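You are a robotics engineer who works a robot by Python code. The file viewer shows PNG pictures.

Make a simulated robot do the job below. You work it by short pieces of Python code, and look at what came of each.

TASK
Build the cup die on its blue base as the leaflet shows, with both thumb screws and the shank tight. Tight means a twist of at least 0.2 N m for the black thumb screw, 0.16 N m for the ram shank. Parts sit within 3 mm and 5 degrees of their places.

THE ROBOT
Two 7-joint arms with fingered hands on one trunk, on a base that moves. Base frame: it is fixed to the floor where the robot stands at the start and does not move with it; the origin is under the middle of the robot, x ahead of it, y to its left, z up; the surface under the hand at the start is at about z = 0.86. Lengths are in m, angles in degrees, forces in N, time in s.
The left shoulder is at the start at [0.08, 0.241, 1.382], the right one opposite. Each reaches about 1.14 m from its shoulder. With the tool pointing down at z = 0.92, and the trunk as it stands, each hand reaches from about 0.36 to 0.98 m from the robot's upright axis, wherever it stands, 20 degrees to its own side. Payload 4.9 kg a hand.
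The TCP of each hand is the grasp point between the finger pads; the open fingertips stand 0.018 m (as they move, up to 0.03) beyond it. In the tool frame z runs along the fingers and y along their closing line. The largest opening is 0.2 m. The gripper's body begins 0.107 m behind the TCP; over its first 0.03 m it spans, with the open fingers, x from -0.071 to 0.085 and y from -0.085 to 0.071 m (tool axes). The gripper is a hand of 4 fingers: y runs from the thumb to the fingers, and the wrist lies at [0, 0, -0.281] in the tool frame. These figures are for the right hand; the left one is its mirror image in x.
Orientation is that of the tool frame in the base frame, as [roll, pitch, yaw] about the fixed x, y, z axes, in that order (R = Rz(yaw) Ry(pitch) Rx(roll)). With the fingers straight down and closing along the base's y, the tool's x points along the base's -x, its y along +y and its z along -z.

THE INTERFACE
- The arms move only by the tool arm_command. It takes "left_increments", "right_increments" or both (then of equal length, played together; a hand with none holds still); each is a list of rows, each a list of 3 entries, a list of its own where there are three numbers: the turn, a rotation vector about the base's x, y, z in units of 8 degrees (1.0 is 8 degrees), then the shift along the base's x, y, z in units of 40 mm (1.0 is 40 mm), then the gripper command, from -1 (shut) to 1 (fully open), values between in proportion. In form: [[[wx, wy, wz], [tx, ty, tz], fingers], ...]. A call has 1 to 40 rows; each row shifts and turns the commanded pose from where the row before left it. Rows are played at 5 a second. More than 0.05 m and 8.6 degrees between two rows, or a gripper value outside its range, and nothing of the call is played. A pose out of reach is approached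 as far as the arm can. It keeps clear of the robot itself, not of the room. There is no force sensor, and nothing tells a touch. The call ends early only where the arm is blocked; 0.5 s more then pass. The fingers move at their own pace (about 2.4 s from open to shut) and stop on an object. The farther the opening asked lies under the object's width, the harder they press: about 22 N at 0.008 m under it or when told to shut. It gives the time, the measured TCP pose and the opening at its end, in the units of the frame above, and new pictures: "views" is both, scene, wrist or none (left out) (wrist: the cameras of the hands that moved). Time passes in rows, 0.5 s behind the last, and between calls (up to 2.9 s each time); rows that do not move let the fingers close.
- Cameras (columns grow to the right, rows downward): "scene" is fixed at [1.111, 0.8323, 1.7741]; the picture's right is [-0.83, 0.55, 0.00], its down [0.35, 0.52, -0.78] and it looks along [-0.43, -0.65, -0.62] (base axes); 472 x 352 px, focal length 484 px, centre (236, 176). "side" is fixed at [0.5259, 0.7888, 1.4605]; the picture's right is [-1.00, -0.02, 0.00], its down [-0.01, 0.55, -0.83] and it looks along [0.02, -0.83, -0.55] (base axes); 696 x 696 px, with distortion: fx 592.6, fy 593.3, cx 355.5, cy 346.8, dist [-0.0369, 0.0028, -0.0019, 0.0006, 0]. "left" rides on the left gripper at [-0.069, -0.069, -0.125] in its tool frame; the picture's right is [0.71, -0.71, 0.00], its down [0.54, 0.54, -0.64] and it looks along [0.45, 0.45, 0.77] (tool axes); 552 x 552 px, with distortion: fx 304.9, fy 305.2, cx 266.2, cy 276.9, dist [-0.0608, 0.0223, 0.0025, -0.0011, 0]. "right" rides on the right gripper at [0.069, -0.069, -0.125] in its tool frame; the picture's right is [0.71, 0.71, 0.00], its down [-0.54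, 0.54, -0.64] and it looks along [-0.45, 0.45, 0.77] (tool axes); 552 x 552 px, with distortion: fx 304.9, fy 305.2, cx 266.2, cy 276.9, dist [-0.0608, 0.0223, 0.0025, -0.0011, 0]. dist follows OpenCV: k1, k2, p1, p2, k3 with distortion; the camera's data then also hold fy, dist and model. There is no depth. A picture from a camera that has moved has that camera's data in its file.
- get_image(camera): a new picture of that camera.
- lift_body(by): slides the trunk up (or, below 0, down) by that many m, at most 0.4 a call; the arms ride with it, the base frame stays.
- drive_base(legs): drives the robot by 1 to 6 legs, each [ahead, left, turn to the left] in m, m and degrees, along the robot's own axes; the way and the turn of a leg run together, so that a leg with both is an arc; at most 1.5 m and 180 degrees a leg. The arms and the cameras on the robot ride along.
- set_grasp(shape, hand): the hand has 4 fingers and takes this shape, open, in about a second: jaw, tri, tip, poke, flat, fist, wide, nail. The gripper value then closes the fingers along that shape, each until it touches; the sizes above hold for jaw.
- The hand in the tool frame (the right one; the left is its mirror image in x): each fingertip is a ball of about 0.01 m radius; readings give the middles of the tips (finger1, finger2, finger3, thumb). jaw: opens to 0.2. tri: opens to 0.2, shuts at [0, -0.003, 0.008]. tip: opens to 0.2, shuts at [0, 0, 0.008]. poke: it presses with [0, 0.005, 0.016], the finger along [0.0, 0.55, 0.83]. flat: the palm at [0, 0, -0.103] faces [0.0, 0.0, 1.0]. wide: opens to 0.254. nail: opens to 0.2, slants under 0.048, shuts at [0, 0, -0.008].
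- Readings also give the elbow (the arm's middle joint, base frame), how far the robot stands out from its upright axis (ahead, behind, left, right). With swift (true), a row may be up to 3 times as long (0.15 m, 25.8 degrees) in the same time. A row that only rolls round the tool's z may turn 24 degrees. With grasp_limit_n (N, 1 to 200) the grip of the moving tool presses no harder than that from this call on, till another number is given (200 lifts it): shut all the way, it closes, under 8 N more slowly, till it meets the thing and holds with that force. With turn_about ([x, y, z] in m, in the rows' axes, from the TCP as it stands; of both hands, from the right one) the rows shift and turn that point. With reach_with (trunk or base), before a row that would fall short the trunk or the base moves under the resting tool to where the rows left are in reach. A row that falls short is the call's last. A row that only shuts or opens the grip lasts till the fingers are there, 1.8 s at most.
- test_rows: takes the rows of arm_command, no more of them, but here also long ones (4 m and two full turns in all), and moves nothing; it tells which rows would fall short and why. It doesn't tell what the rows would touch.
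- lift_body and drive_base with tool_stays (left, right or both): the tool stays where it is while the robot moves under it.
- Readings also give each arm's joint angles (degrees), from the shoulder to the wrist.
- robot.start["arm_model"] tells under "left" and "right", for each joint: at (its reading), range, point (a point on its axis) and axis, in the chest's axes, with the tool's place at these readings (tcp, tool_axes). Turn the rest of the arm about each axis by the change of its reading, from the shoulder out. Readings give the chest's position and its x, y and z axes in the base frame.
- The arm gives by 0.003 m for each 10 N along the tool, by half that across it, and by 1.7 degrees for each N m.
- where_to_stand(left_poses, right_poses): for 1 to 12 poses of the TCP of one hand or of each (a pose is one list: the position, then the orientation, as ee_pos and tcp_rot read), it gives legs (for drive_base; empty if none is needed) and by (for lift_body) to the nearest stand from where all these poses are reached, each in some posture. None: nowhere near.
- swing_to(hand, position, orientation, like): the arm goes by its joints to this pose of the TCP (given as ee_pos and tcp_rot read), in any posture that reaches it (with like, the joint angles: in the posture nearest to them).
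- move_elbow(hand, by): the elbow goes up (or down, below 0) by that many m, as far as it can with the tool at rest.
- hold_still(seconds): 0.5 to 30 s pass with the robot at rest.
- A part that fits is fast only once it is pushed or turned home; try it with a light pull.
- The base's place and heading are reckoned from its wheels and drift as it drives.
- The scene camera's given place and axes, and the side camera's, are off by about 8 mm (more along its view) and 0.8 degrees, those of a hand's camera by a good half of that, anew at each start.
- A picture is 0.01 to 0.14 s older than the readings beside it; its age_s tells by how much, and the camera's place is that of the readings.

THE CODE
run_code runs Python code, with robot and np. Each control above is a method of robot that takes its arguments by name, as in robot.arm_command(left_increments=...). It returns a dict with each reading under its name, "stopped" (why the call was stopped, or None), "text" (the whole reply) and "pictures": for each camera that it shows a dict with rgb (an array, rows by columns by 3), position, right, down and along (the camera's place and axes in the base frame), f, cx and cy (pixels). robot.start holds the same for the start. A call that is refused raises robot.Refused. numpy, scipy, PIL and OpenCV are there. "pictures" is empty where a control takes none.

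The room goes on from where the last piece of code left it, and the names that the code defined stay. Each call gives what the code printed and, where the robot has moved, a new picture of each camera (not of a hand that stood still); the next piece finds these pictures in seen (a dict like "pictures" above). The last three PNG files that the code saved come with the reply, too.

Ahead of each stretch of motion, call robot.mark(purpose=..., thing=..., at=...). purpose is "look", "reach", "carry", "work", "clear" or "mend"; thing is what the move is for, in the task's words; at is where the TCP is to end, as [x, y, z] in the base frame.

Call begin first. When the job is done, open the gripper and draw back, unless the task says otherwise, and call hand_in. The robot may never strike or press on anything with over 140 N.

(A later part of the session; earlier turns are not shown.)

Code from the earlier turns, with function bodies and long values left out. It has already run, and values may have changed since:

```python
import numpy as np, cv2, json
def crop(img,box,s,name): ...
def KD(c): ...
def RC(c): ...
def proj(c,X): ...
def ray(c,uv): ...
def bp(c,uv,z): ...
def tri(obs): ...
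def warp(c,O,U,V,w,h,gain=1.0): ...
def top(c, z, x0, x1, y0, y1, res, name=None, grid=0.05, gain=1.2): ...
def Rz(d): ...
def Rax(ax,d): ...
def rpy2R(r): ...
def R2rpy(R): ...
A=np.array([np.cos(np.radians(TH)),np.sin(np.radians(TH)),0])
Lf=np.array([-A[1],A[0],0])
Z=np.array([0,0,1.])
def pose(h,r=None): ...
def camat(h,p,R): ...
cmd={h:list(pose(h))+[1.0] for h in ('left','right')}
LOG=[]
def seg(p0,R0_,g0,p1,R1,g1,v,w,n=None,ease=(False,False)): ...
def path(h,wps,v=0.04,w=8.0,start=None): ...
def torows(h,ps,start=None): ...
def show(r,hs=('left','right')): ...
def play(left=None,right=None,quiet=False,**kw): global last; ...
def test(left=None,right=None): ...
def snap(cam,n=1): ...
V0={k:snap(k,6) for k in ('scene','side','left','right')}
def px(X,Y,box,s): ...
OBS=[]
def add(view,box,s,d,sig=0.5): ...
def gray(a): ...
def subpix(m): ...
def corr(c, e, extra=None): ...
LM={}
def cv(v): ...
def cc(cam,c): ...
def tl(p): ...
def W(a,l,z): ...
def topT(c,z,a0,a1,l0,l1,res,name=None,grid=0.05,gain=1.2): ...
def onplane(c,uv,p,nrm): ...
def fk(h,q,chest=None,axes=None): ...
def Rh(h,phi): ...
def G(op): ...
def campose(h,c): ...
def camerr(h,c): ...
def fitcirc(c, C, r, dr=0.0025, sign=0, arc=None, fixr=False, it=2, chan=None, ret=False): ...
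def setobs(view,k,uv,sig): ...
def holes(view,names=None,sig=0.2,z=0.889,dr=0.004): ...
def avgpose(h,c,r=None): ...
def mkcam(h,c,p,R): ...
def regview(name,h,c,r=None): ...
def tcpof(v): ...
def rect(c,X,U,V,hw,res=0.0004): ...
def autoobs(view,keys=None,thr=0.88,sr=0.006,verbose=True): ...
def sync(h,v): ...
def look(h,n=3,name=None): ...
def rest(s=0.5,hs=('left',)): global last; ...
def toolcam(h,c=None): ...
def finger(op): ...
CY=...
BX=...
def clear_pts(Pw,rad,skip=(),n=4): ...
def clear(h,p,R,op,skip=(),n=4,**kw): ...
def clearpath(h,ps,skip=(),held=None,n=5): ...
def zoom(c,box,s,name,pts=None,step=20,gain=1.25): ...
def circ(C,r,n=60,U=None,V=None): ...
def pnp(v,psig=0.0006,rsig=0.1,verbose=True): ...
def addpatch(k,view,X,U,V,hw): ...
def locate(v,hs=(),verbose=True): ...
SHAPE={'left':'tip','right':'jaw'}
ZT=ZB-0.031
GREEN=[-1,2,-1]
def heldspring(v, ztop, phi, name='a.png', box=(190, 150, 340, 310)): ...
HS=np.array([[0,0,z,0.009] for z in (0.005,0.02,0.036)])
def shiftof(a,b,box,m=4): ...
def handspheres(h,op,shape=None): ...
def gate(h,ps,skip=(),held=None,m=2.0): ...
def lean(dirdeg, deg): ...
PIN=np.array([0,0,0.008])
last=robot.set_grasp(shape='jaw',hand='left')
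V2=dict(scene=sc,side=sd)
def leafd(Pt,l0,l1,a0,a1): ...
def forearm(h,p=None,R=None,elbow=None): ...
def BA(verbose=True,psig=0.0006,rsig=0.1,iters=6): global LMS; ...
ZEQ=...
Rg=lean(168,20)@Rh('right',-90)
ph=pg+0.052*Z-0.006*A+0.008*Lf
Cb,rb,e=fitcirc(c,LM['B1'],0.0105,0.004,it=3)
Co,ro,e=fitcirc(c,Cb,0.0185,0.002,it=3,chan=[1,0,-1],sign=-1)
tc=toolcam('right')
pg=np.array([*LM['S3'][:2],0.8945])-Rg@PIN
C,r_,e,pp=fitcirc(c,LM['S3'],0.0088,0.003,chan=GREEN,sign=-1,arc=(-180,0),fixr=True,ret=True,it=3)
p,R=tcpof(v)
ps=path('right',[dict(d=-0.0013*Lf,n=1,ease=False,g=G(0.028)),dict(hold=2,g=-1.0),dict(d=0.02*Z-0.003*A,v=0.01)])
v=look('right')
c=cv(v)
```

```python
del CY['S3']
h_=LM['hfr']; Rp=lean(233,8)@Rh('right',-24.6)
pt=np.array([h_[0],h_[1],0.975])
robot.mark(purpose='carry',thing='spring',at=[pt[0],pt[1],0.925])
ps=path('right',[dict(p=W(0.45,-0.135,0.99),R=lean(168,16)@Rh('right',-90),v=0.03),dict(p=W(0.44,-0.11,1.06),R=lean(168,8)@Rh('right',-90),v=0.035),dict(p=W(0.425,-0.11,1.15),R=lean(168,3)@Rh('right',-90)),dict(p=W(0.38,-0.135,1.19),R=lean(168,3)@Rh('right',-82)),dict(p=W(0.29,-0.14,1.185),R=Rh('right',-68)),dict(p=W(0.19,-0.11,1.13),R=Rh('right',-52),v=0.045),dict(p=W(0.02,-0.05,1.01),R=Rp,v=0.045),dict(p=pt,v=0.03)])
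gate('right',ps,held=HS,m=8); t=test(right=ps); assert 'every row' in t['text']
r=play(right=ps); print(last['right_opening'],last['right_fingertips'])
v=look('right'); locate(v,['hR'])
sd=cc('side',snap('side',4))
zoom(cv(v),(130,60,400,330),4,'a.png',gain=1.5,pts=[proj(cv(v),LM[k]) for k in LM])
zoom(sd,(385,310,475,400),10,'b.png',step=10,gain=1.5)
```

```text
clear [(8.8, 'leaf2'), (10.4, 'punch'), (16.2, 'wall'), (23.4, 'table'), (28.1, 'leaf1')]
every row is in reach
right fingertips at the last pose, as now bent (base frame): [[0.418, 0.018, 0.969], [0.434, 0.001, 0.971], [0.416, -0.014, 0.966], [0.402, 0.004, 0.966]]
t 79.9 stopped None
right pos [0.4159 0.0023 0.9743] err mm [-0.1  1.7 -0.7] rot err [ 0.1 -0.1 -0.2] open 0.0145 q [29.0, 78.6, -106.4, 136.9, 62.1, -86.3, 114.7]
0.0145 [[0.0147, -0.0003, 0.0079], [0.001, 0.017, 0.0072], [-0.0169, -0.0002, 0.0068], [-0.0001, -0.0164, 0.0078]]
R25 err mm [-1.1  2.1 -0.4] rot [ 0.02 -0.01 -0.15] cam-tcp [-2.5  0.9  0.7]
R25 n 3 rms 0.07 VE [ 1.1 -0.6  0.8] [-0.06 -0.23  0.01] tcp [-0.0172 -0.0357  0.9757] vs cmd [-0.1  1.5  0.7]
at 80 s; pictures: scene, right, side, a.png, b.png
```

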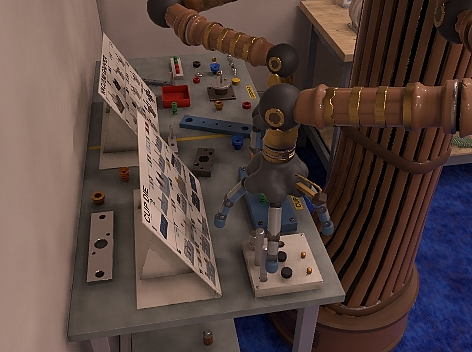

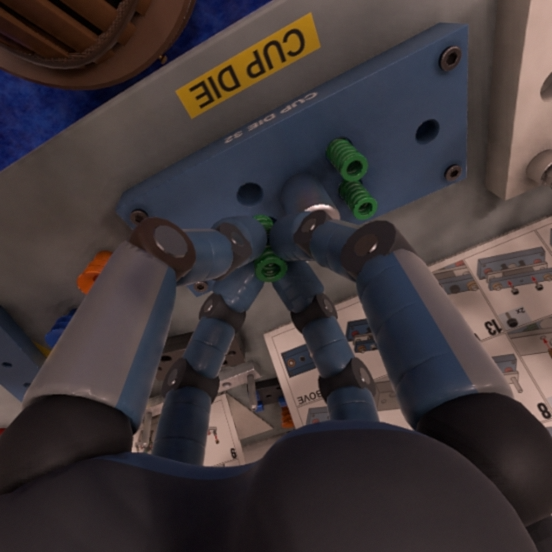

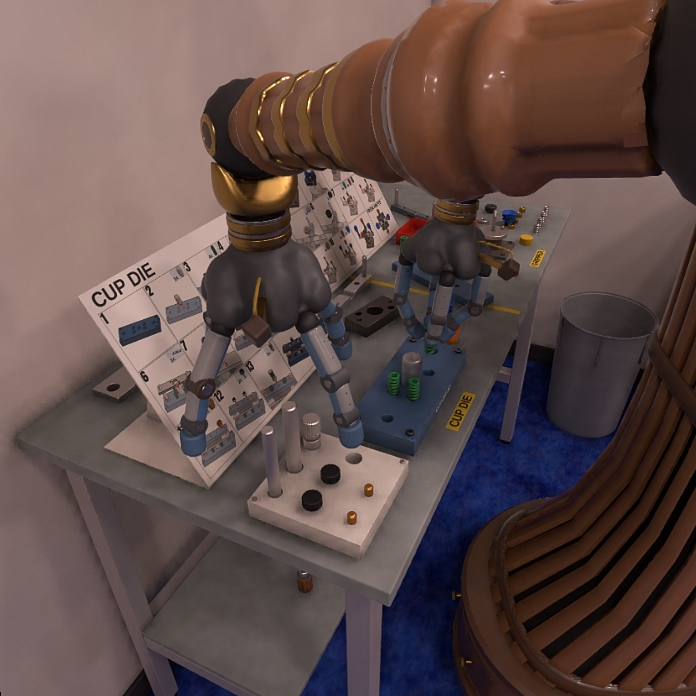

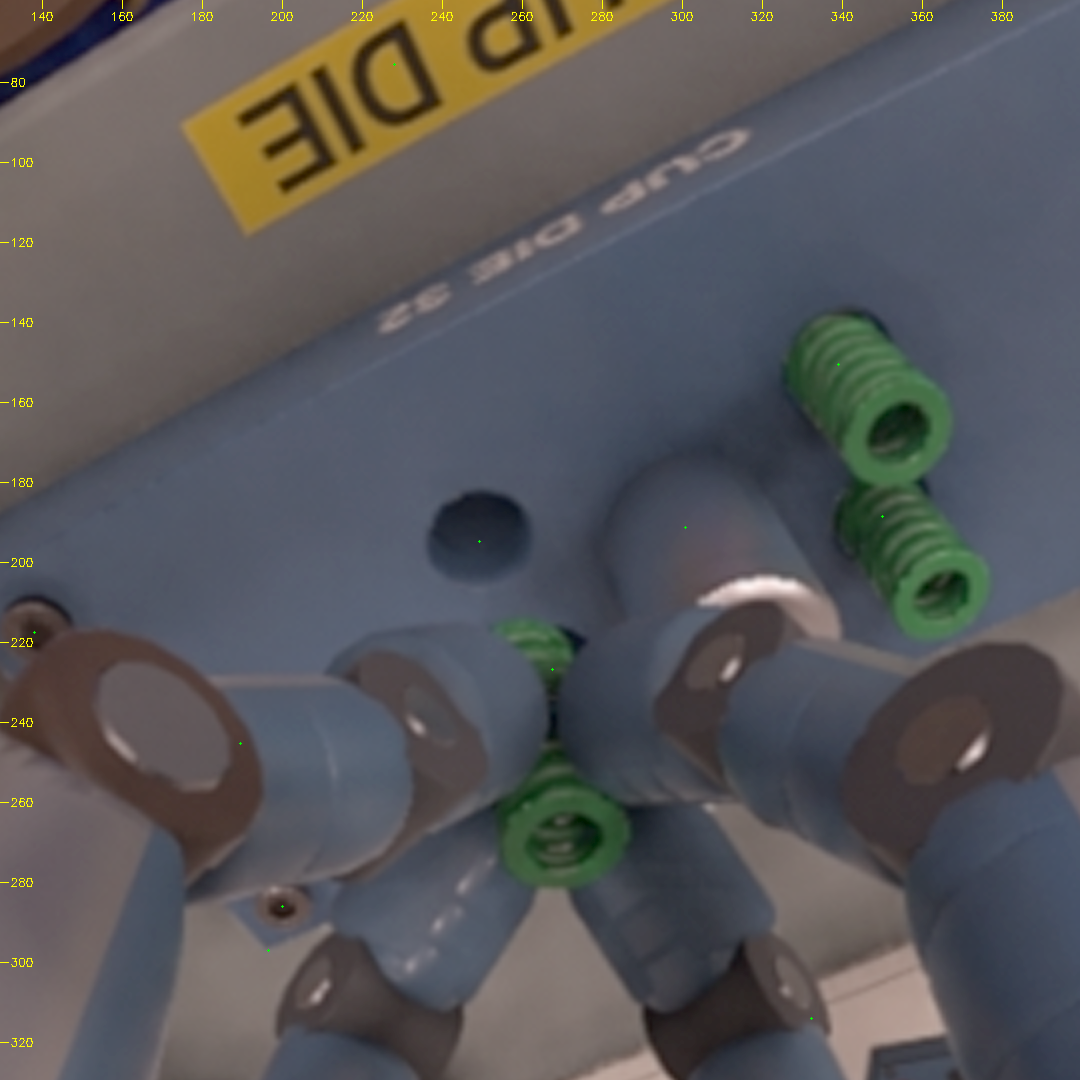

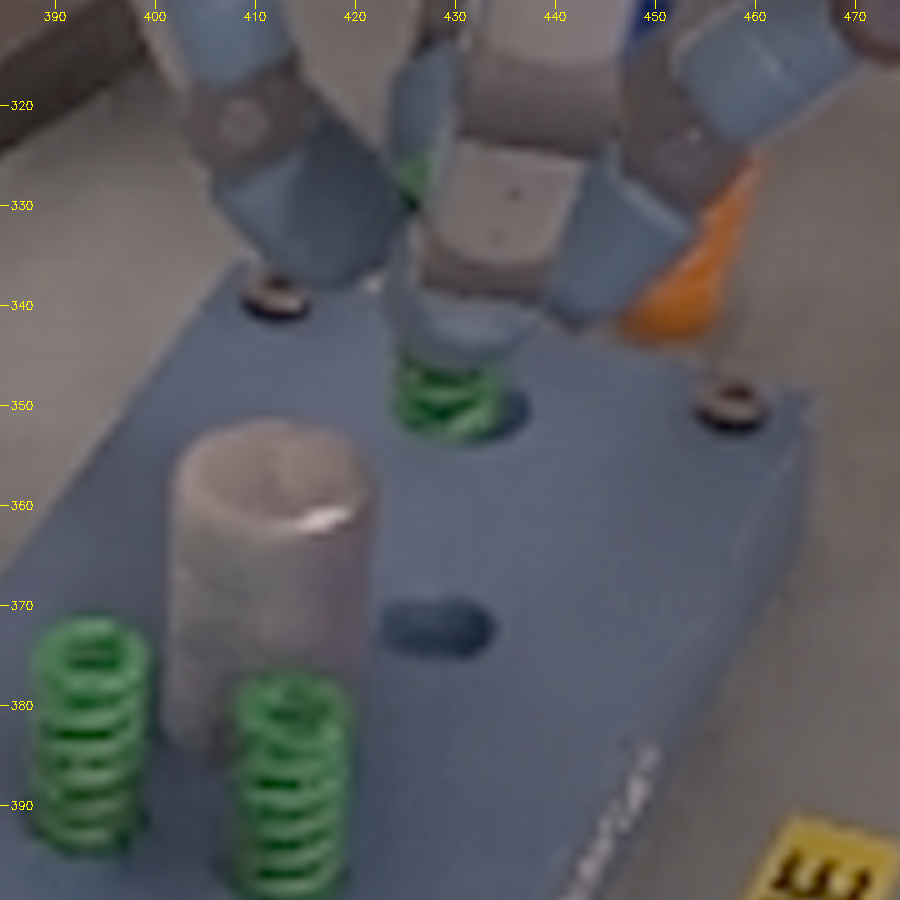

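```python
OBS[:]=[o for o in OBS if not(o[0]=='R25' and o[1]=='hR')]
locate('R25',['hfr','hL']); add('R25',(130,60),4,dict(s_br=(283,907)),sig=0.7); BA()
c=cv('R25'); p,R=tcpof('R25'); print(tl(p))
T0=p+R@np.array([0,0,-0.0027])
T,_,e,pp=fitcirc(c,T0,0.0088,0.003,chan=GREEN,sign=-1,arc=(-115,70),fixr=True,it=3,ret=True); print('top',tl(T),e)
for zb in (0.0445,0.0455,0.0465):
    B0=T*[1,1,0]+[0,0,T[2]-zb]
    B,_,e,pp2=fitcirc(c,B0,0.0086,0.003,chan=GREEN,sign=-1,arc=(100,195),fixr=True,it=3,ret=True)
    Bs,_,e2,pp3=fitcirc(sd,B0,0.0086,0.003,chan=GREEN,sign=-1,arc=(20,210),fixr=True,it=3,ret=True)
    print(zb,tl(B),e,tl(Bs),e2)
print(tri([(c,proj(c,B)),(sd,proj(sd,Bs))]),tl(tri([(c,proj(c,B)),(sd,proj(sd,Bs))])[0]),'pocket',tl(LM['hfr']))
zoom(c,(220,170,320,300),8,'a.png',gain=1.5,pts=list(pp)+list(pp2)); zoom(sd,(410,330,450,380),16,'b.png',step=10,gain=1.5,pts=pp3)
```

```text
R25 n 5 rms 0.17 VE [ 1.1 -0.5  1.1] [-0.07 -0.2   0.02] tcp [-0.0172 -0.0357  0.976 ] vs cmd [-0.1  1.5  1. ]
scene [-0.  -4.3  9.4] [0.12 1.02 0.3 ] sd [2.4 2.5 1.8] [0.11 0.11 0.08]
side [ 3.7  0.5 -8.1] [0.24 0.09 0.3 ] sd [1.4 1.7 1.3] [0.08 0.08 0.08]
left [ 1.3  1.9 -0.4] [-0.22  0.1   0.12] sd [0.3 0.9 1. ] [0.06 0.07 0.06]
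right [-0.7 -0.  -8.4] [-0.49  0.12  0.18] sd [0.7 1.1 1.1] [0.11 0.1  0.08]
L5 rms 0.17 VE [-0.5 -0.1 -0.5] [ 0.03  0.07 -0.03] [('hfl', [0.2, 0.5])]
L14 rms 0.35 VE [ 0.5 -0.3  0.2] [ 0.01 -0.1  -0.07] [('hfr', [-0.2, -1.1])]
R21 rms 0.22 VE [-0.1  0.5 -0.1] [ 0.04  0.02 -0.02] []
R22 rms 0.23 VE [ 0.1 -0.2 -0.4] [ 0.01 -0.01 -0.02] []
R25 rms 0.15 VE [ 0.6 -0.3  0.6] [-0.04 -0.13  0.02] []
[-0.0179 -0.0357  0.9754]
top [-0.0153 -0.035   0.978 ] 0.00011168830256751095
0.0445 [-0.0155 -0.0355  0.9335] 4.420784723888664e-05 [-0.0156 -0.0375  0.9335] 0.00013875032551373455
0.0455 [-0.0149 -0.0356  0.9325] 5.8152699229305284e-05 [-0.0152 -0.0389  0.9325] 0.00013673979852733755
0.0465 [-0.0143 -0.0357  0.9315] 4.5490683370399344e-05 [-0.0147 -0.0404  0.9315] 0.00011933979504771098
(array([0.4174, 0.0022, 0.935 ]), [array([0.1, 0.2]), array([0., 0.])]) [-0.0164 -0.0352  0.935 ] pocket [-0.0173 -0.0372  0.8912]
at 80 s; pictures: a.png, b.png
```

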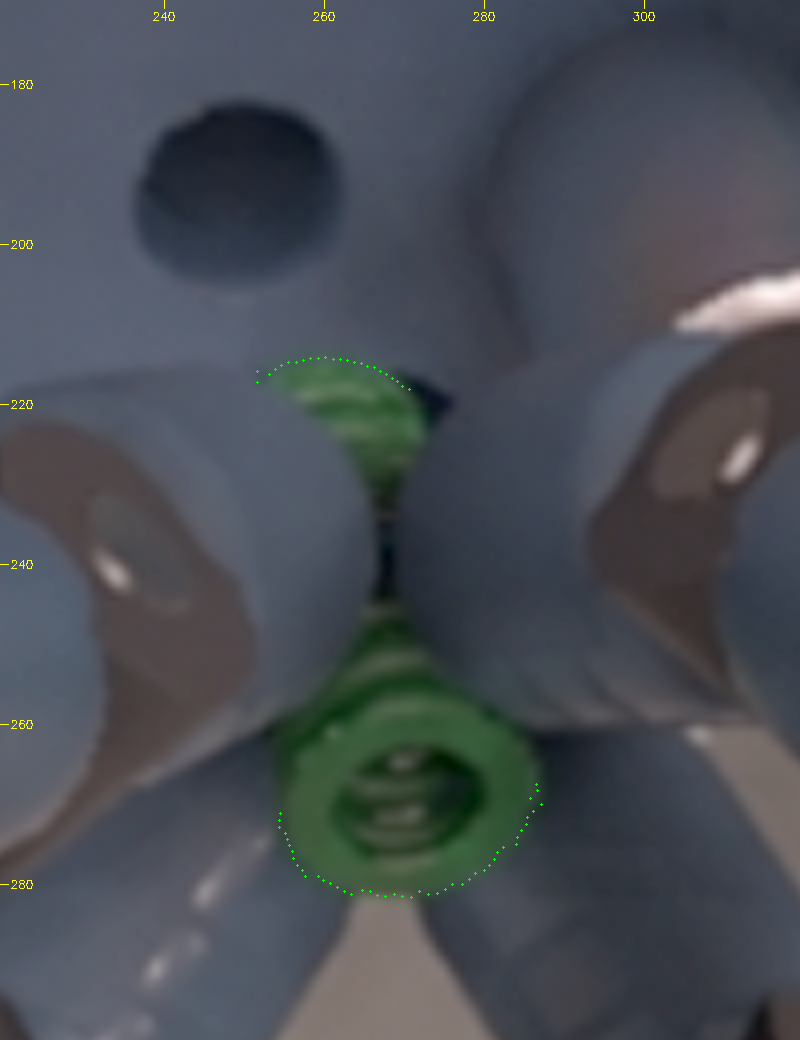

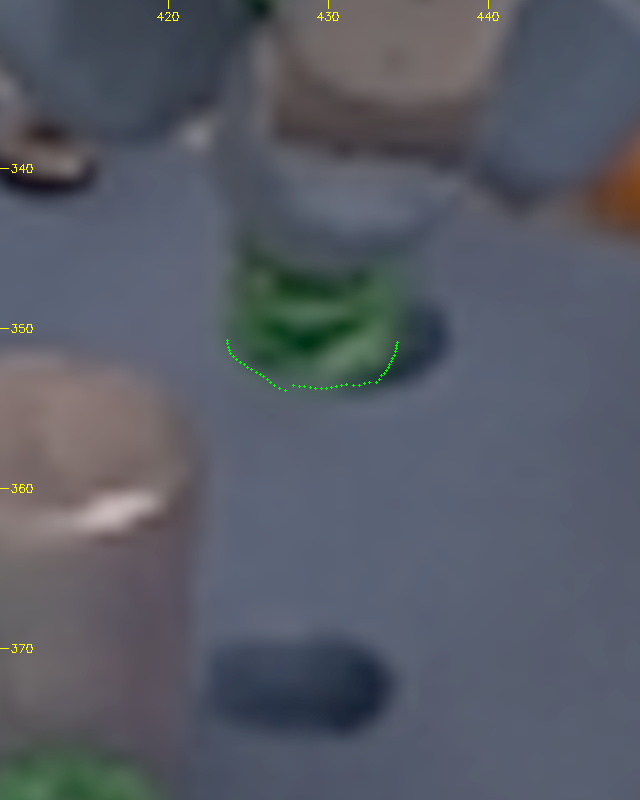

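```python
sync('right','R25'); p,R=tcpof('R25')
B=W(-0.0159,-0.0353,0.934); bt=R.T@(B-p)
R2=lean(245,3)@R
def at(zb): return np.array([*LM['hfr'][:2],zb])-R2@bt
CY['punch']=(*tl(LM['hC'])[:2],0.016,ZT,0.938)
ps=path('right',[dict(p=at(0.902),R=R2,v=0.014),dict(p=at(0.8815),v=0.006)])
print(clearpath('right',ps), clear('right',ps[-1][0],R2,0.028))
gate('right',ps,m=0.5)
r=play(right=ps); print(last['right_opening'],last['right_fingertips'])
v=look('right'); locate(v,['hL'])
sd=cc('side',snap('side',4))
zoom(cv(v),(200,150,380,320),5,'a.png',gain=1.5)
zoom(sd,(385,320,475,410),10,'b.png',step=10,gain=1.5)
```

```text
[(3.5, 'punch'), (9.4, 'base'), (33.1, 'sp_fl'), (41.2, 'table'), (49.1, 'sp_bl')] [(2.8, 'punch'), (8.3, 'base'), (28.4, 'sp_fl'), (40.1, 'table')]
clear [(3.5, 'punch'), (9.4, 'base'), (33.1, 'sp_fl'), (41.2, 'table'), (49.1, 'sp_bl')]
t 82.2 stopped None
right pos [0.4114 0.     0.9219] err mm [-0.7  0.2 -0.8] rot err [0.2 0.1 0.1] open 0.0145 q [30.8, 74.9, -114.2, 136.1, 51.2, -82.8, 115.3]
0.0145 [[0.0147, -0.0003, 0.0079], [0.001, 0.017, 0.0072], [-0.0169, -0.0002, 0.0068], [-0.0001, -0.0164, 0.0078]]
R26 err mm [-0.5  0.8 -0.4] rot [0.17 0.18 0.01] cam-tcp [0.4 1.1 1.2]
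R26 n 3 rms 0.08 VE [-0.2 -0.2 -0.1] [-0.03  0.01  0.03] tcp [-0.021  -0.0394  0.9223] vs cmd [-0.9  0.2 -0.4]
at 82 s; pictures: scene, right, side, a.png, b.png
```

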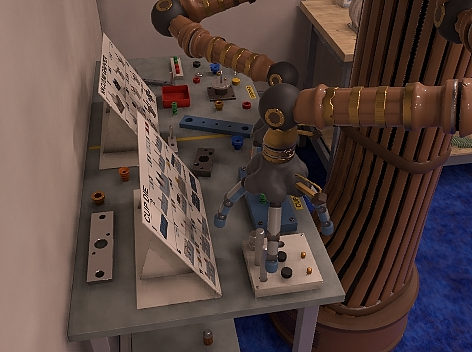

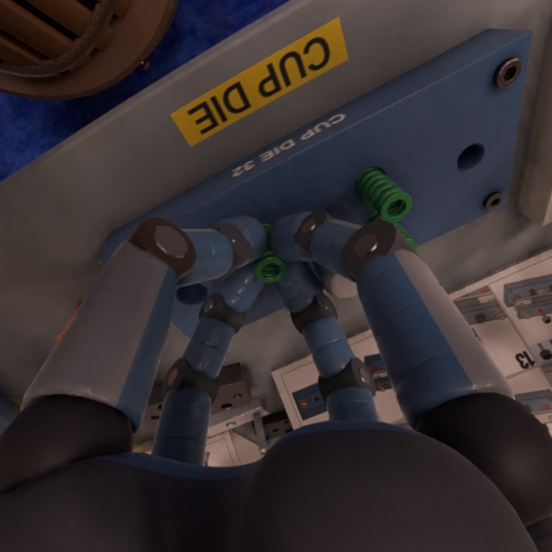

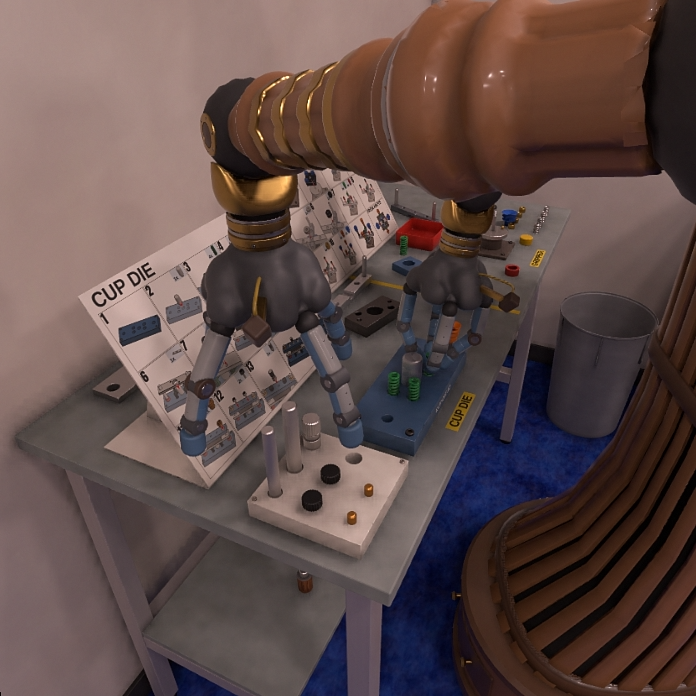

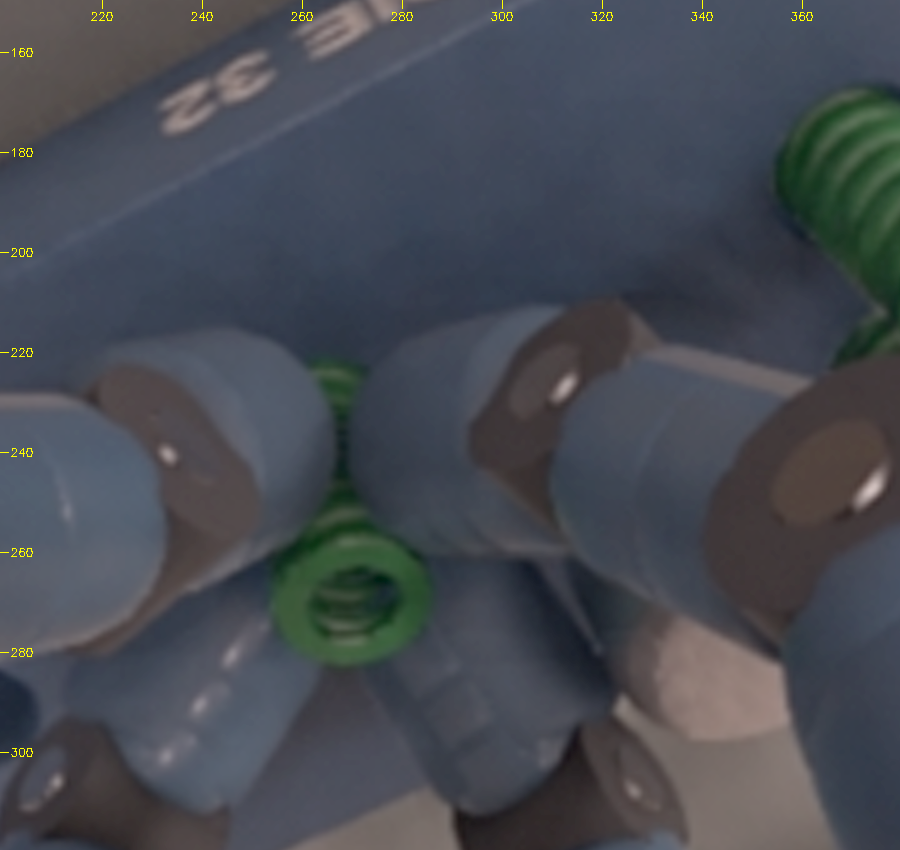

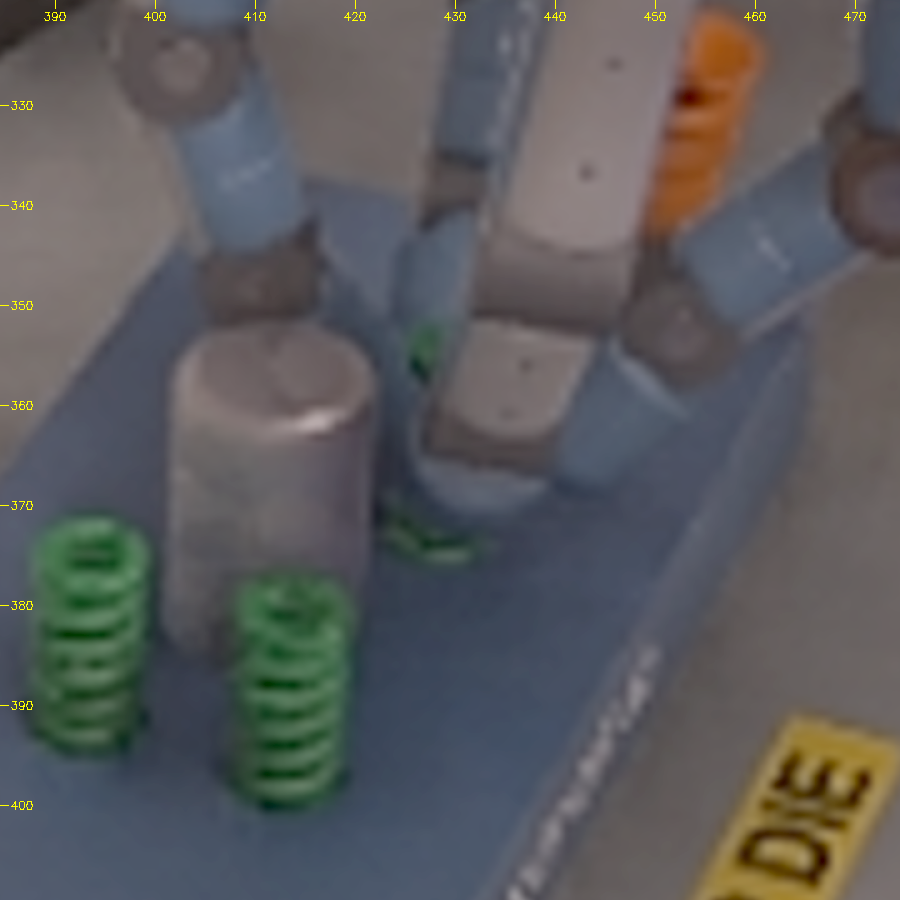

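```python
CY['sp_fr']=(*tl(LM['hfr'])[:2],0.0088,ZT,0.923)
robot.mark(purpose='clear',thing='spring',at=(cmd['right'][0]+0.05*Z).tolist())
ps=path('right',[dict(d=0.0006*A-0.002*Z,n=1,ease=False),dict(hold=1,g=G(0.03)),dict(hold=1),dict(d=0.045*Z-0.002*Lf,v=0.018,ease=False)])
gate('right',ps,['sp_fr'],m=1)
play(right=ps,quiet=True)
robot.mark(purpose='reach',thing='spring',at=[*LM['S4'][:2],0.905])
ps=path('right',[dict(p=W(0.0,-0.10,1.02),R=Rh('right',-30),g=G(0.06),ease=False),dict(p=W(0.11,-0.44,1.05),R=Rh('right',-70),g=G(0.17),v=0.045)])
gate('right',ps,m=10)
r=play(right=ps)
last=robot.set_grasp(shape='tip',hand='right'); LOG.append(last); cmd['right'][2]=1.0; SHAPE['right']='tip'
v=look('right')
zoom(cv(v),(0,0,552,440),2.6,'a.png',pts=[proj(cv(v),LM[k]) for k in LM],gain=1.4)
sd=cc('side',snap('side',4)); zoom(sd,(370,340,460,420),10,'b.png',step=10,gain=1.4)
```

```text
clear [(2.8, 'punch'), (6.1, 'base'), (26.9, 'sp_fl'), (38.0, 'table'), (45.4, 'sp_bl')]
clear [(24.6, 'punch'), (36.4, 'sp_fr'), (56.6, 'sp_fl'), (60.9, 'base'), (66.4, 'sp_bl')]
t 86.5 stopped None
right pos [ 0.3942 -0.1844  1.0295] err mm [ 29.7 234.2 -20.5] rot err [ 0.5  0.3 26.2] open 0.1028 q [58.3, 85.0, -102.7, 147.2, 76.6, -87.0, 113.0]
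R27 err mm [ 28.6 234.5 -21.1] rot [ 0.3   0.09 26.3 ] cam-tcp [-0.7  1.2  0.9]
at 87 s; pictures: scene, right, side, a.png, b.png
```

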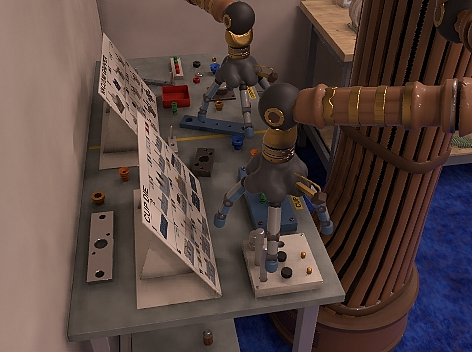

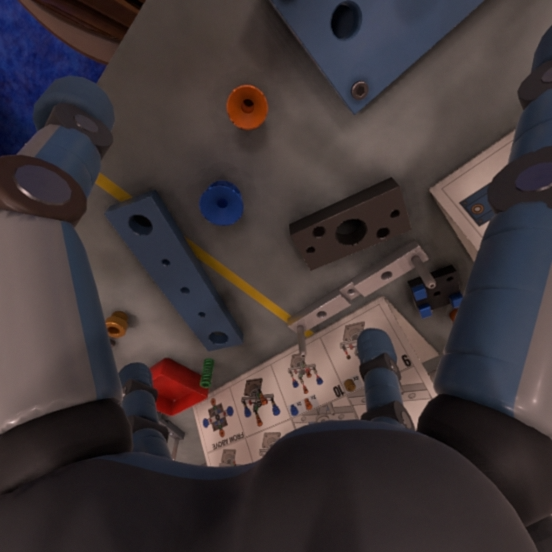

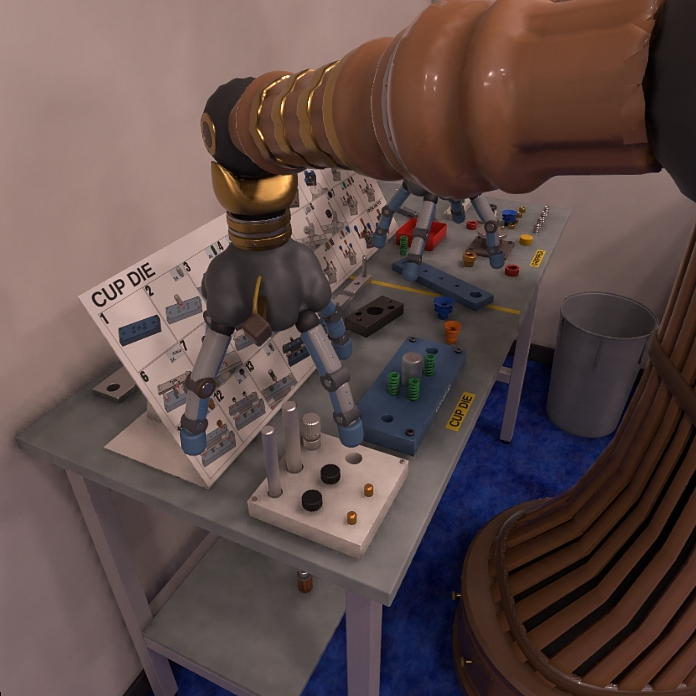

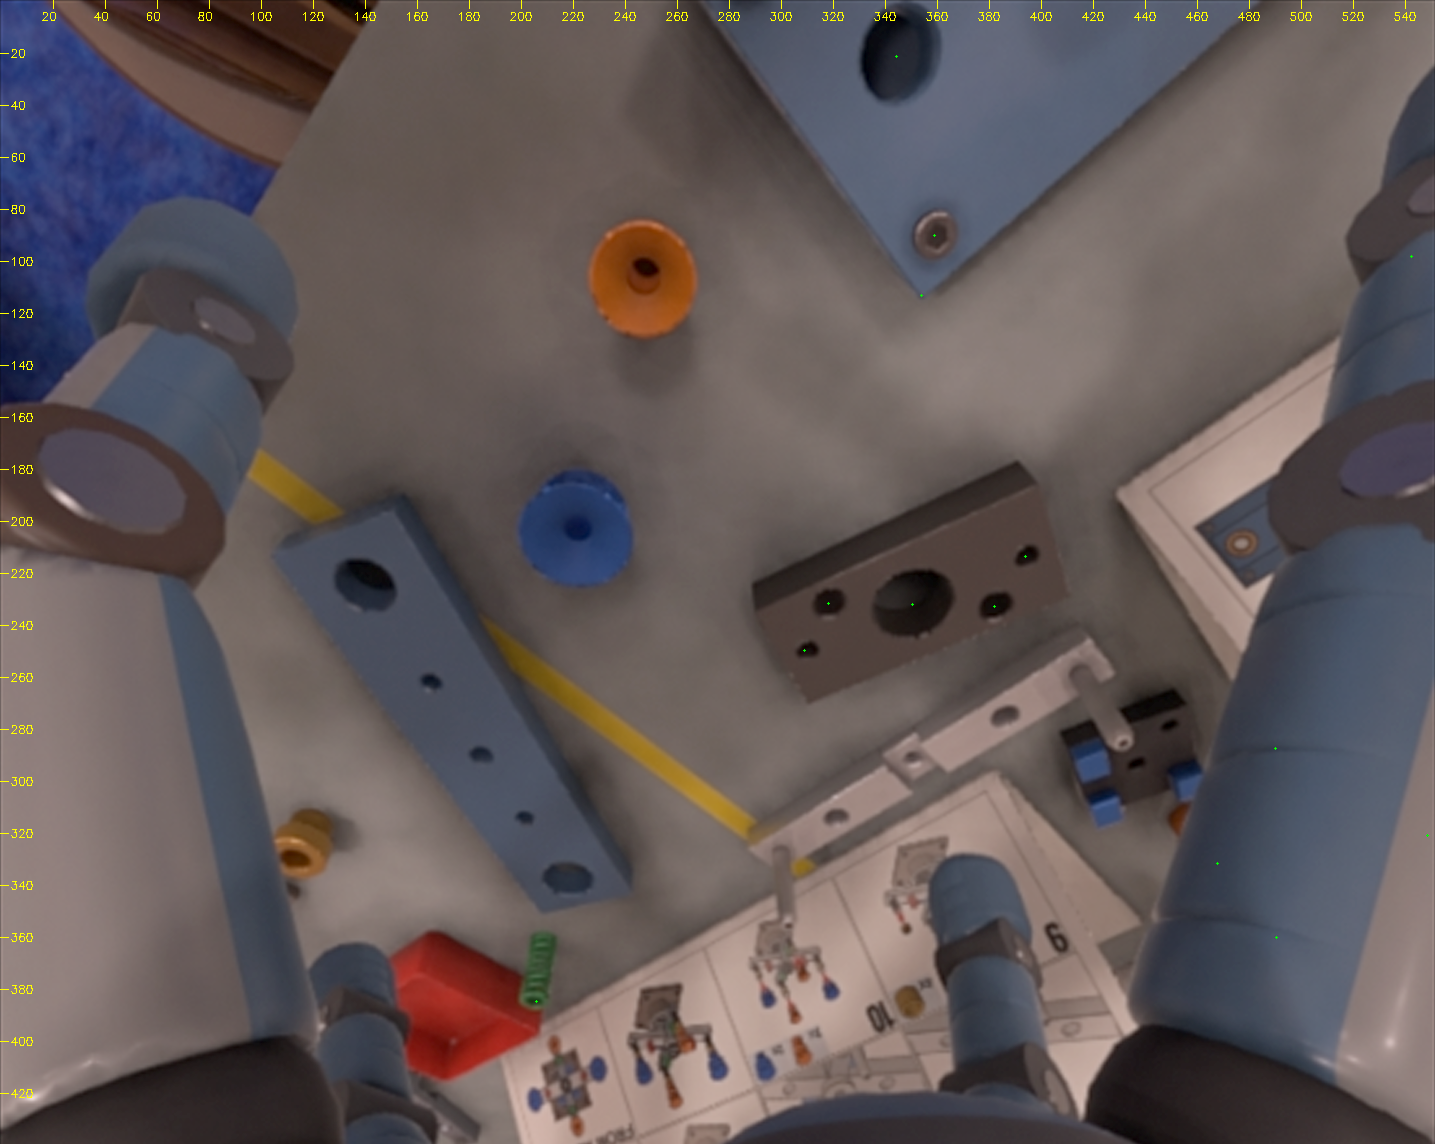

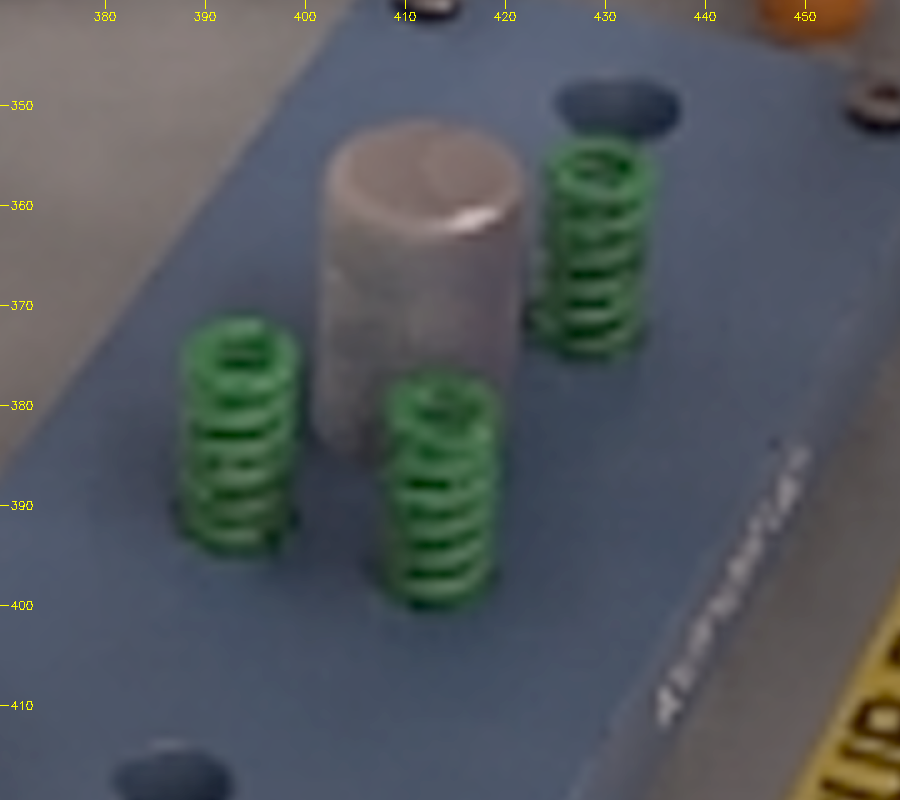

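```python
print(LOG[-2]['text'][:400])
_play=play
def play(left=None,right=None,check=True,**kw):
    if check:
        ps={k:list(v) for k,v in (('left',left),('right',right)) if v}; N=max(len(v) for v in ps.values())
        for k in ps:
            ps[k]+=[ps[k][-1]]*(N-len(ps[k]))
            if N>40: ps[k]=ps[k][1::2]+[ps[k][-1]]
        t=robot.test_rows(**{k+'_increments':torows(k,v) for k,v in ps.items()})
        assert 'every row is in reach' in t['text'],t['text']
    return _play(left,right,**kw)
add('R27',(0,0),2.6,dict(s_br=(936,234),dC=(914,603),dD1=(996,605),dS1=(1028,555),dD2=(829,602),dS2=(807,649),S4=(533,1000),tA=(365,585),tS1=(431,682),tC=(481,754),tS2=(525,818),tB=(568,879),B2=(297,858)),sig=0.4)
add('side',(340,170),6,dict(tA=(814,748),tS1=(705,695),tC=(603,648),tS2=(511,605),tB=(412,557),B2=(777,505),C1=(1033,581),C2=(791,317),pad=(1118,398)),sig=0.4)
zoom(V2['scene'],(150,50,270,140),10,'a.png',step=10,gain=1.4)
c=snap('scene',4)
holes('R27',['hR'],dr=0.003)
ZEQ+=[(k,'tC',0,.0002) for k in ('tA','tB','tS1','tS2')]
BA()
for k in ('S4','tA','tS1','tC','tS2','tB','B2','dC'): print(k,tl(LM[k]),np.round(LMS[k]*1000,1))
c=cv('R27')
for k,r_ in (('tA',0.012),('tB',0.014),('tC',0.005),('tS1',0.004),('dC',0.017),('dD1',0.007),('dS1',0.004)):
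    C,r_,e=fitcirc(c,LM[k],r_,0.003,sign=1,it=3); print(k,tl(C),round(2000*r_,1),e)
topT(c,0.903,0.1,0.35,-0.72,-0.42,0.0003,'b.png',0.025)
topT(cc('side',V0['side']),0.903,0.1,0.35,-0.72,-0.42,0.0003,'c.png',0.025)
```

```text
time: 86.5
left_ee_pos: [0.6222, 0.2674, 1.0593]
left_tcp_rot: [180.0, 0.1, -39.8]
left_opening: 0.1999
left_shape: jaw
left_fingertips: [[-0.1097, 0.0004, 0.0086], [0.0001, 0.1096, 0.008], [0.1106, 0.0, 0.0077], [0.0002, -0.11, 0.0081]]
left_joint angles: [55.4, 97.3, -101.3, 113.9, 91.9, -76.7, -72.2]
left_elbow: [0.3669, 0.5841, 1.4353]
right_ee_pos: [0.3942, -0.1844, 1.0295]
right_tcp_rot: [-1
R27 hR [-0.0004 -0.1002  0.8912] dia 21.4 e 0.09
scene [-0.4 -3.8  9.8] [0.14 1.03 0.3 ] sd [2.3 2.5 1.8] [0.11 0.1  0.08]
side [ 3.3  0.8 -7.8] [0.25 0.11 0.31] sd [1.3 1.6 1.3] [0.07 0.08 0.07]
left [ 1.3  1.9 -0.3] [-0.21  0.1   0.12] sd [0.3 0.9 1. ] [0.06 0.06 0.06]
right [-1.  -0.2 -8.3] [-0.51  0.14  0.17] sd [0.6 1.  1. ] [0.1  0.09 0.07]
L5 rms 0.17 VE [-0.5 -0.1 -0.5] [ 0.03  0.07 -0.03] [('hfl', [0.2, 0.5])]
L14 rms 0.35 VE [ 0.5 -0.3  0.2] [ 0.01 -0.1  -0.07] [('hfr', [-0.2, -1.0])]
R25 rms 0.16 VE [ 0.8 -0.2  0.6] [-0.02 -0.13 -0.  ] []
R26 rms 0.05 VE [-0. -0. -0.] [-0.01 -0.    0.02] []
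R27 rms 0.13 VE [-0.3 -0.4  0. ] [-0.04  0.03  0.05] []
S4 [ 0.2145 -0.5168  0.9049] [0.8 1.3 1.5]
tA [-0.0089 -0.3559  0.8789] [0.7 1.2 1.8]
tS1 [ 0.0387 -0.3785  0.8789] [0.7 1.4 1.8]
tC [ 0.0813 -0.3979  0.8789] [0.7 1.6 1.8]
tS2 [ 0.1243 -0.4181  0.8789] [0.7 1.8 1.8]
tB [ 0.1724 -0.4403  0.8789] [0.8 2.  1.8]
B2 [ 0.0529 -0.5183  0.8914] [1.3 5.4 3.7]
dC [ 0.1501 -0.1974  0.8852] [0.4 0.4 1.4]
tA [-0.0088 -0.356   0.8789] 25.0 0.00018604881993981718
tB [ 0.1716 -0.4395  0.8789] 28.0 0.00016481811203475735
tC [ 0.0814 -0.3983  0.8789] 10.9 0.0001942910928034074
tS1 [ 0.0387 -0.3781  0.8789] 8.6 0.00015197497407085688
dC [ 0.1496 -0.1979  0.8852] 32.3 0.00022527229827476399
dD1 [ 0.1736 -0.1731  0.8852] 12.8 0.00016587518439706593
dS1 [ 0.1624 -0.1523  0.8853] 8.9 0.00011905947871447212
at 87 s; pictures: a.png, b.png, c.png
```

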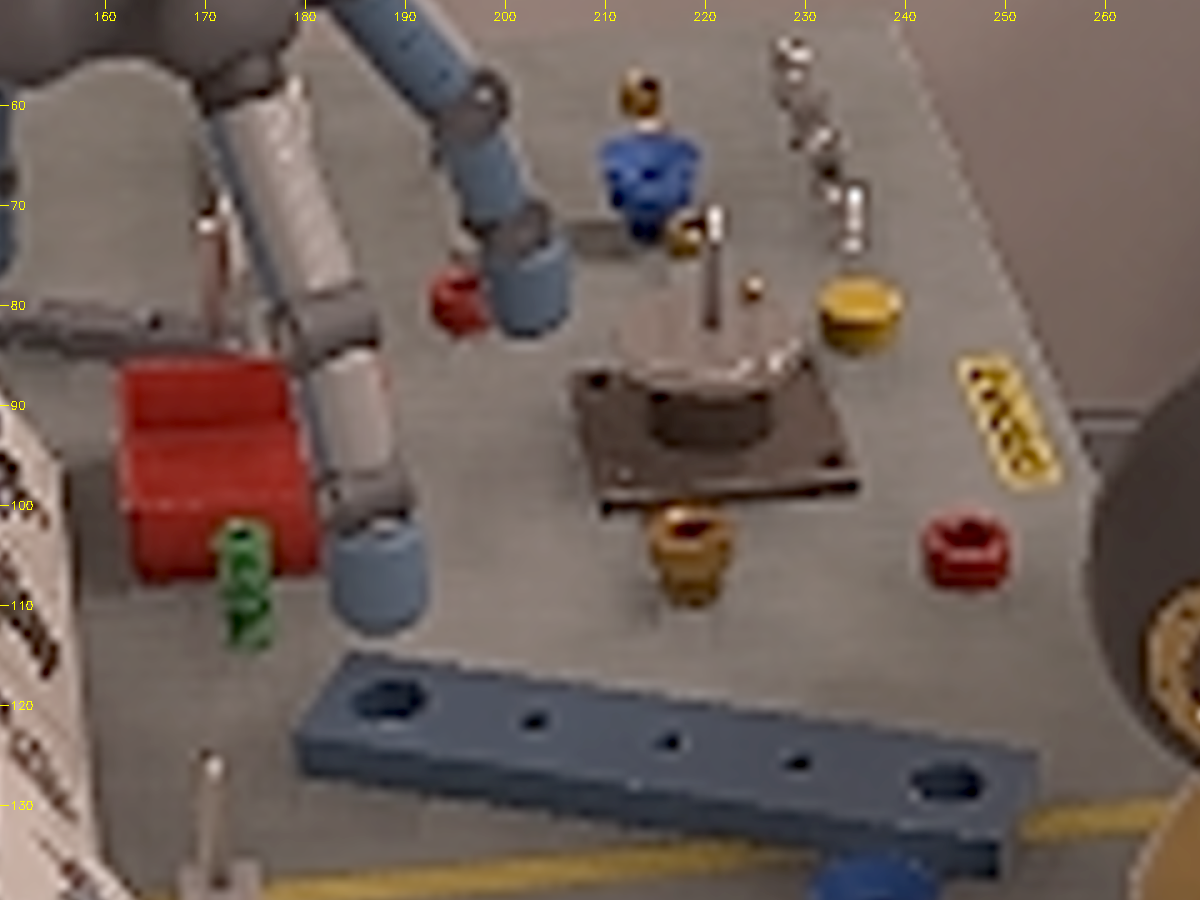

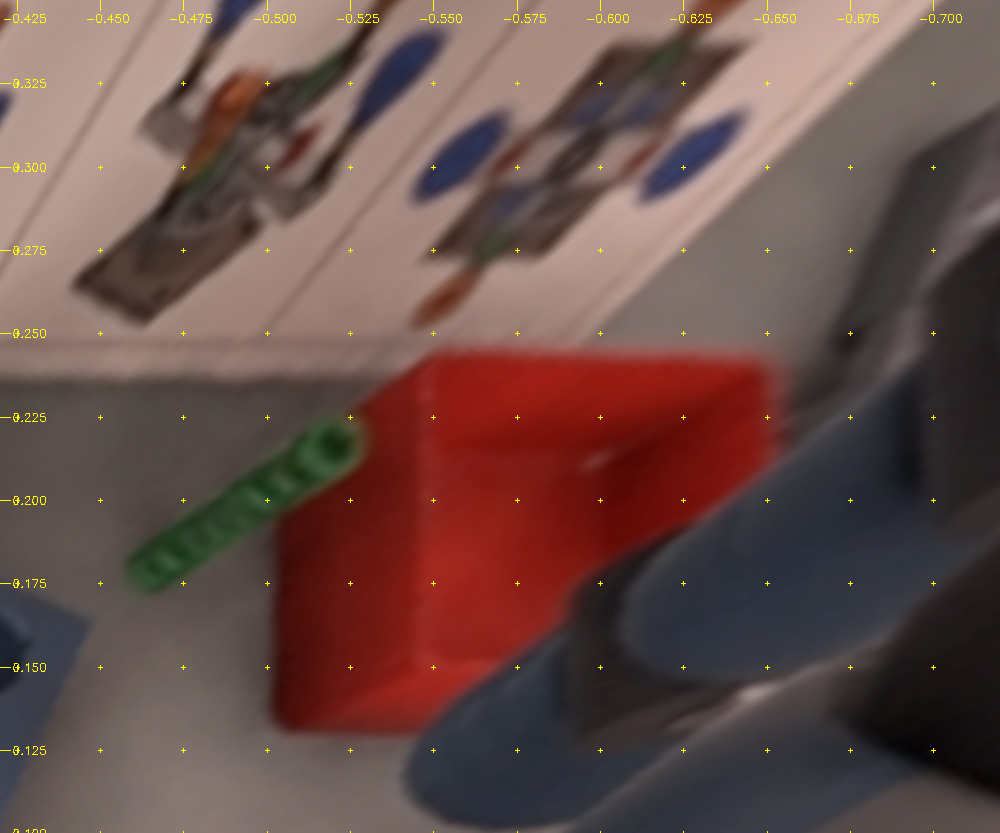

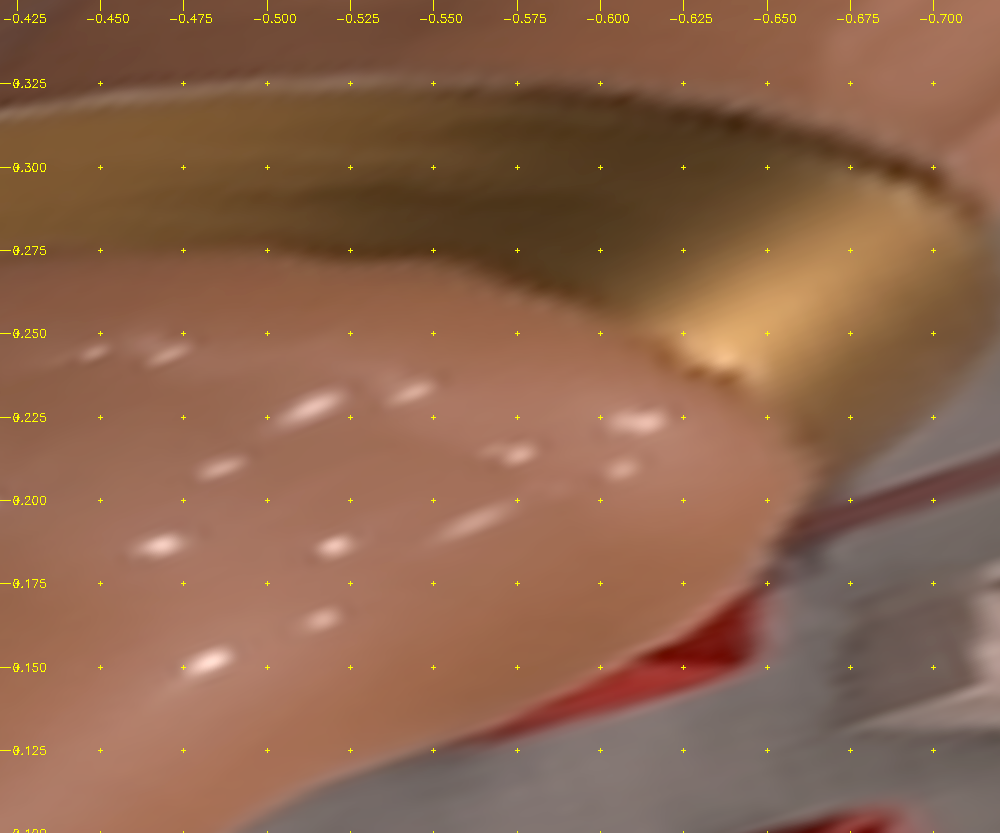

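```python
sync('right','R27')
BX.pop('bin'); ZR=0.90
def setbin(a0,a1,l0,l1,z):
    BX['bin_n']=((a0+a1)/2,l0,(a1-a0)/2,0.002,0,ZT,z); BX['bin_f']=((a0+a1)/2,l1,(a1-a0)/2,0.002,0,ZT,z)
    BX['bin_a']=(a0,(l0+l1)/2,0.002,abs(l1-l0)/2,0,ZT,z); BX['bin_b']=(a1,(l0+l1)/2,0.002,abs(l1-l0)/2,0,ZT,z)
setbin(0.158,0.248,-0.553,-0.658,ZR)
BX['topp']=(0.0815,-0.398,0.125,0.026,-25,ZT,0.879); BX['die']=(0.150,-0.1976,0.028,0.06,-15.5,ZT,0.8855)
CY['S4']=(*tl(LM['S4'])[:2],0.0088,ZT,0.906); CY['B2']=(0.053,-0.518,0.017,ZT,0.89); CY['gr']=(0.035,-0.635,0.04,ZT,0.91); CY['grpin']=(0.035,-0.635,0.005,ZT,0.97); BX['grbase']=(0.035,-0.635,0.05,0.05,0,ZT,0.872)
last=robot.lift_body(by=0.15,tool_stays='both'); LOG.append(last); show(last); print(last['chest position'])
for h in ('left','right'): cmd[h][0],cmd[h][1]=pose(h)
s4=LM['S4']
ps=path('right',[dict(p=W(0.17,-0.45,1.02),R=Rh('right',-47),g=G(0.06),n=8),dict(p=[s4[0],s4[1],0.965],R=Rh('right',-47),g=G(0.036),n=3)])
gate('right',ps,m=10)
r=play(right=ps); print(last['right_opening'],last['right_fingertips'],last['right_elbow'])
v=look('right'); c=cv(v)
zoom(cv(v),(0,0,552,440),2.6,'a.png',pts=[proj(cv(v),LM[k]) for k in LM],gain=1.4)
topT(c,0.90,0.1,0.35,-0.72,-0.42,0.0003,'b.png',0.025)
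```

```text
t 90.4 stopped None
left pos [0.6208 0.2667 1.0594] err mm [-1.   0.3 -0.6] rot err [ 0.1  0.1 -0.3] open 0.1999 q [52.6, 87.2, -112.9, 108.6, 79.2, -69.4, -71.2]
right pos [ 0.3936 -0.1848  1.0274] err mm [ 0.7 -0.3 -1.6] rot err [ 0.1  0.  -0.1] open 0.1993 q [58.3, 75.9, -122.7, 138.3, 55.8, -80.1, 110.2]
[0.006, -0.0001, 1.5348]
clear [(44.0, 'S4'), (44.4, 'pin2'), (54.1, 'leaf2'), (55.5, 'bin_n'), (56.6, 'bin_b')]
t 94.3 stopped None
right pos [ 0.43   -0.5313  0.9665] err mm [2.2 0.5 1.5] rot err [0.1 0.2 0.3] open 0.0364 q [86.3, 90.1, -131.2, 115.0, 69.9, -53.3, 61.6]
0.0364 [[0.138, 0.0002, -0.0074], [-0.0002, 0.0266, 0.0078], [-0.1465, 0.0005, -0.0134], [0.0006, -0.0283, 0.0078]] [0.1405, -0.6856, 1.5067]
R28 err mm [1.2 1.6 1.2] rot [0.15 0.22 0.25] cam-tcp [-2.7  3.  -0.9]
at 94 s; pictures: scene, right, side, a.png, b.png
```

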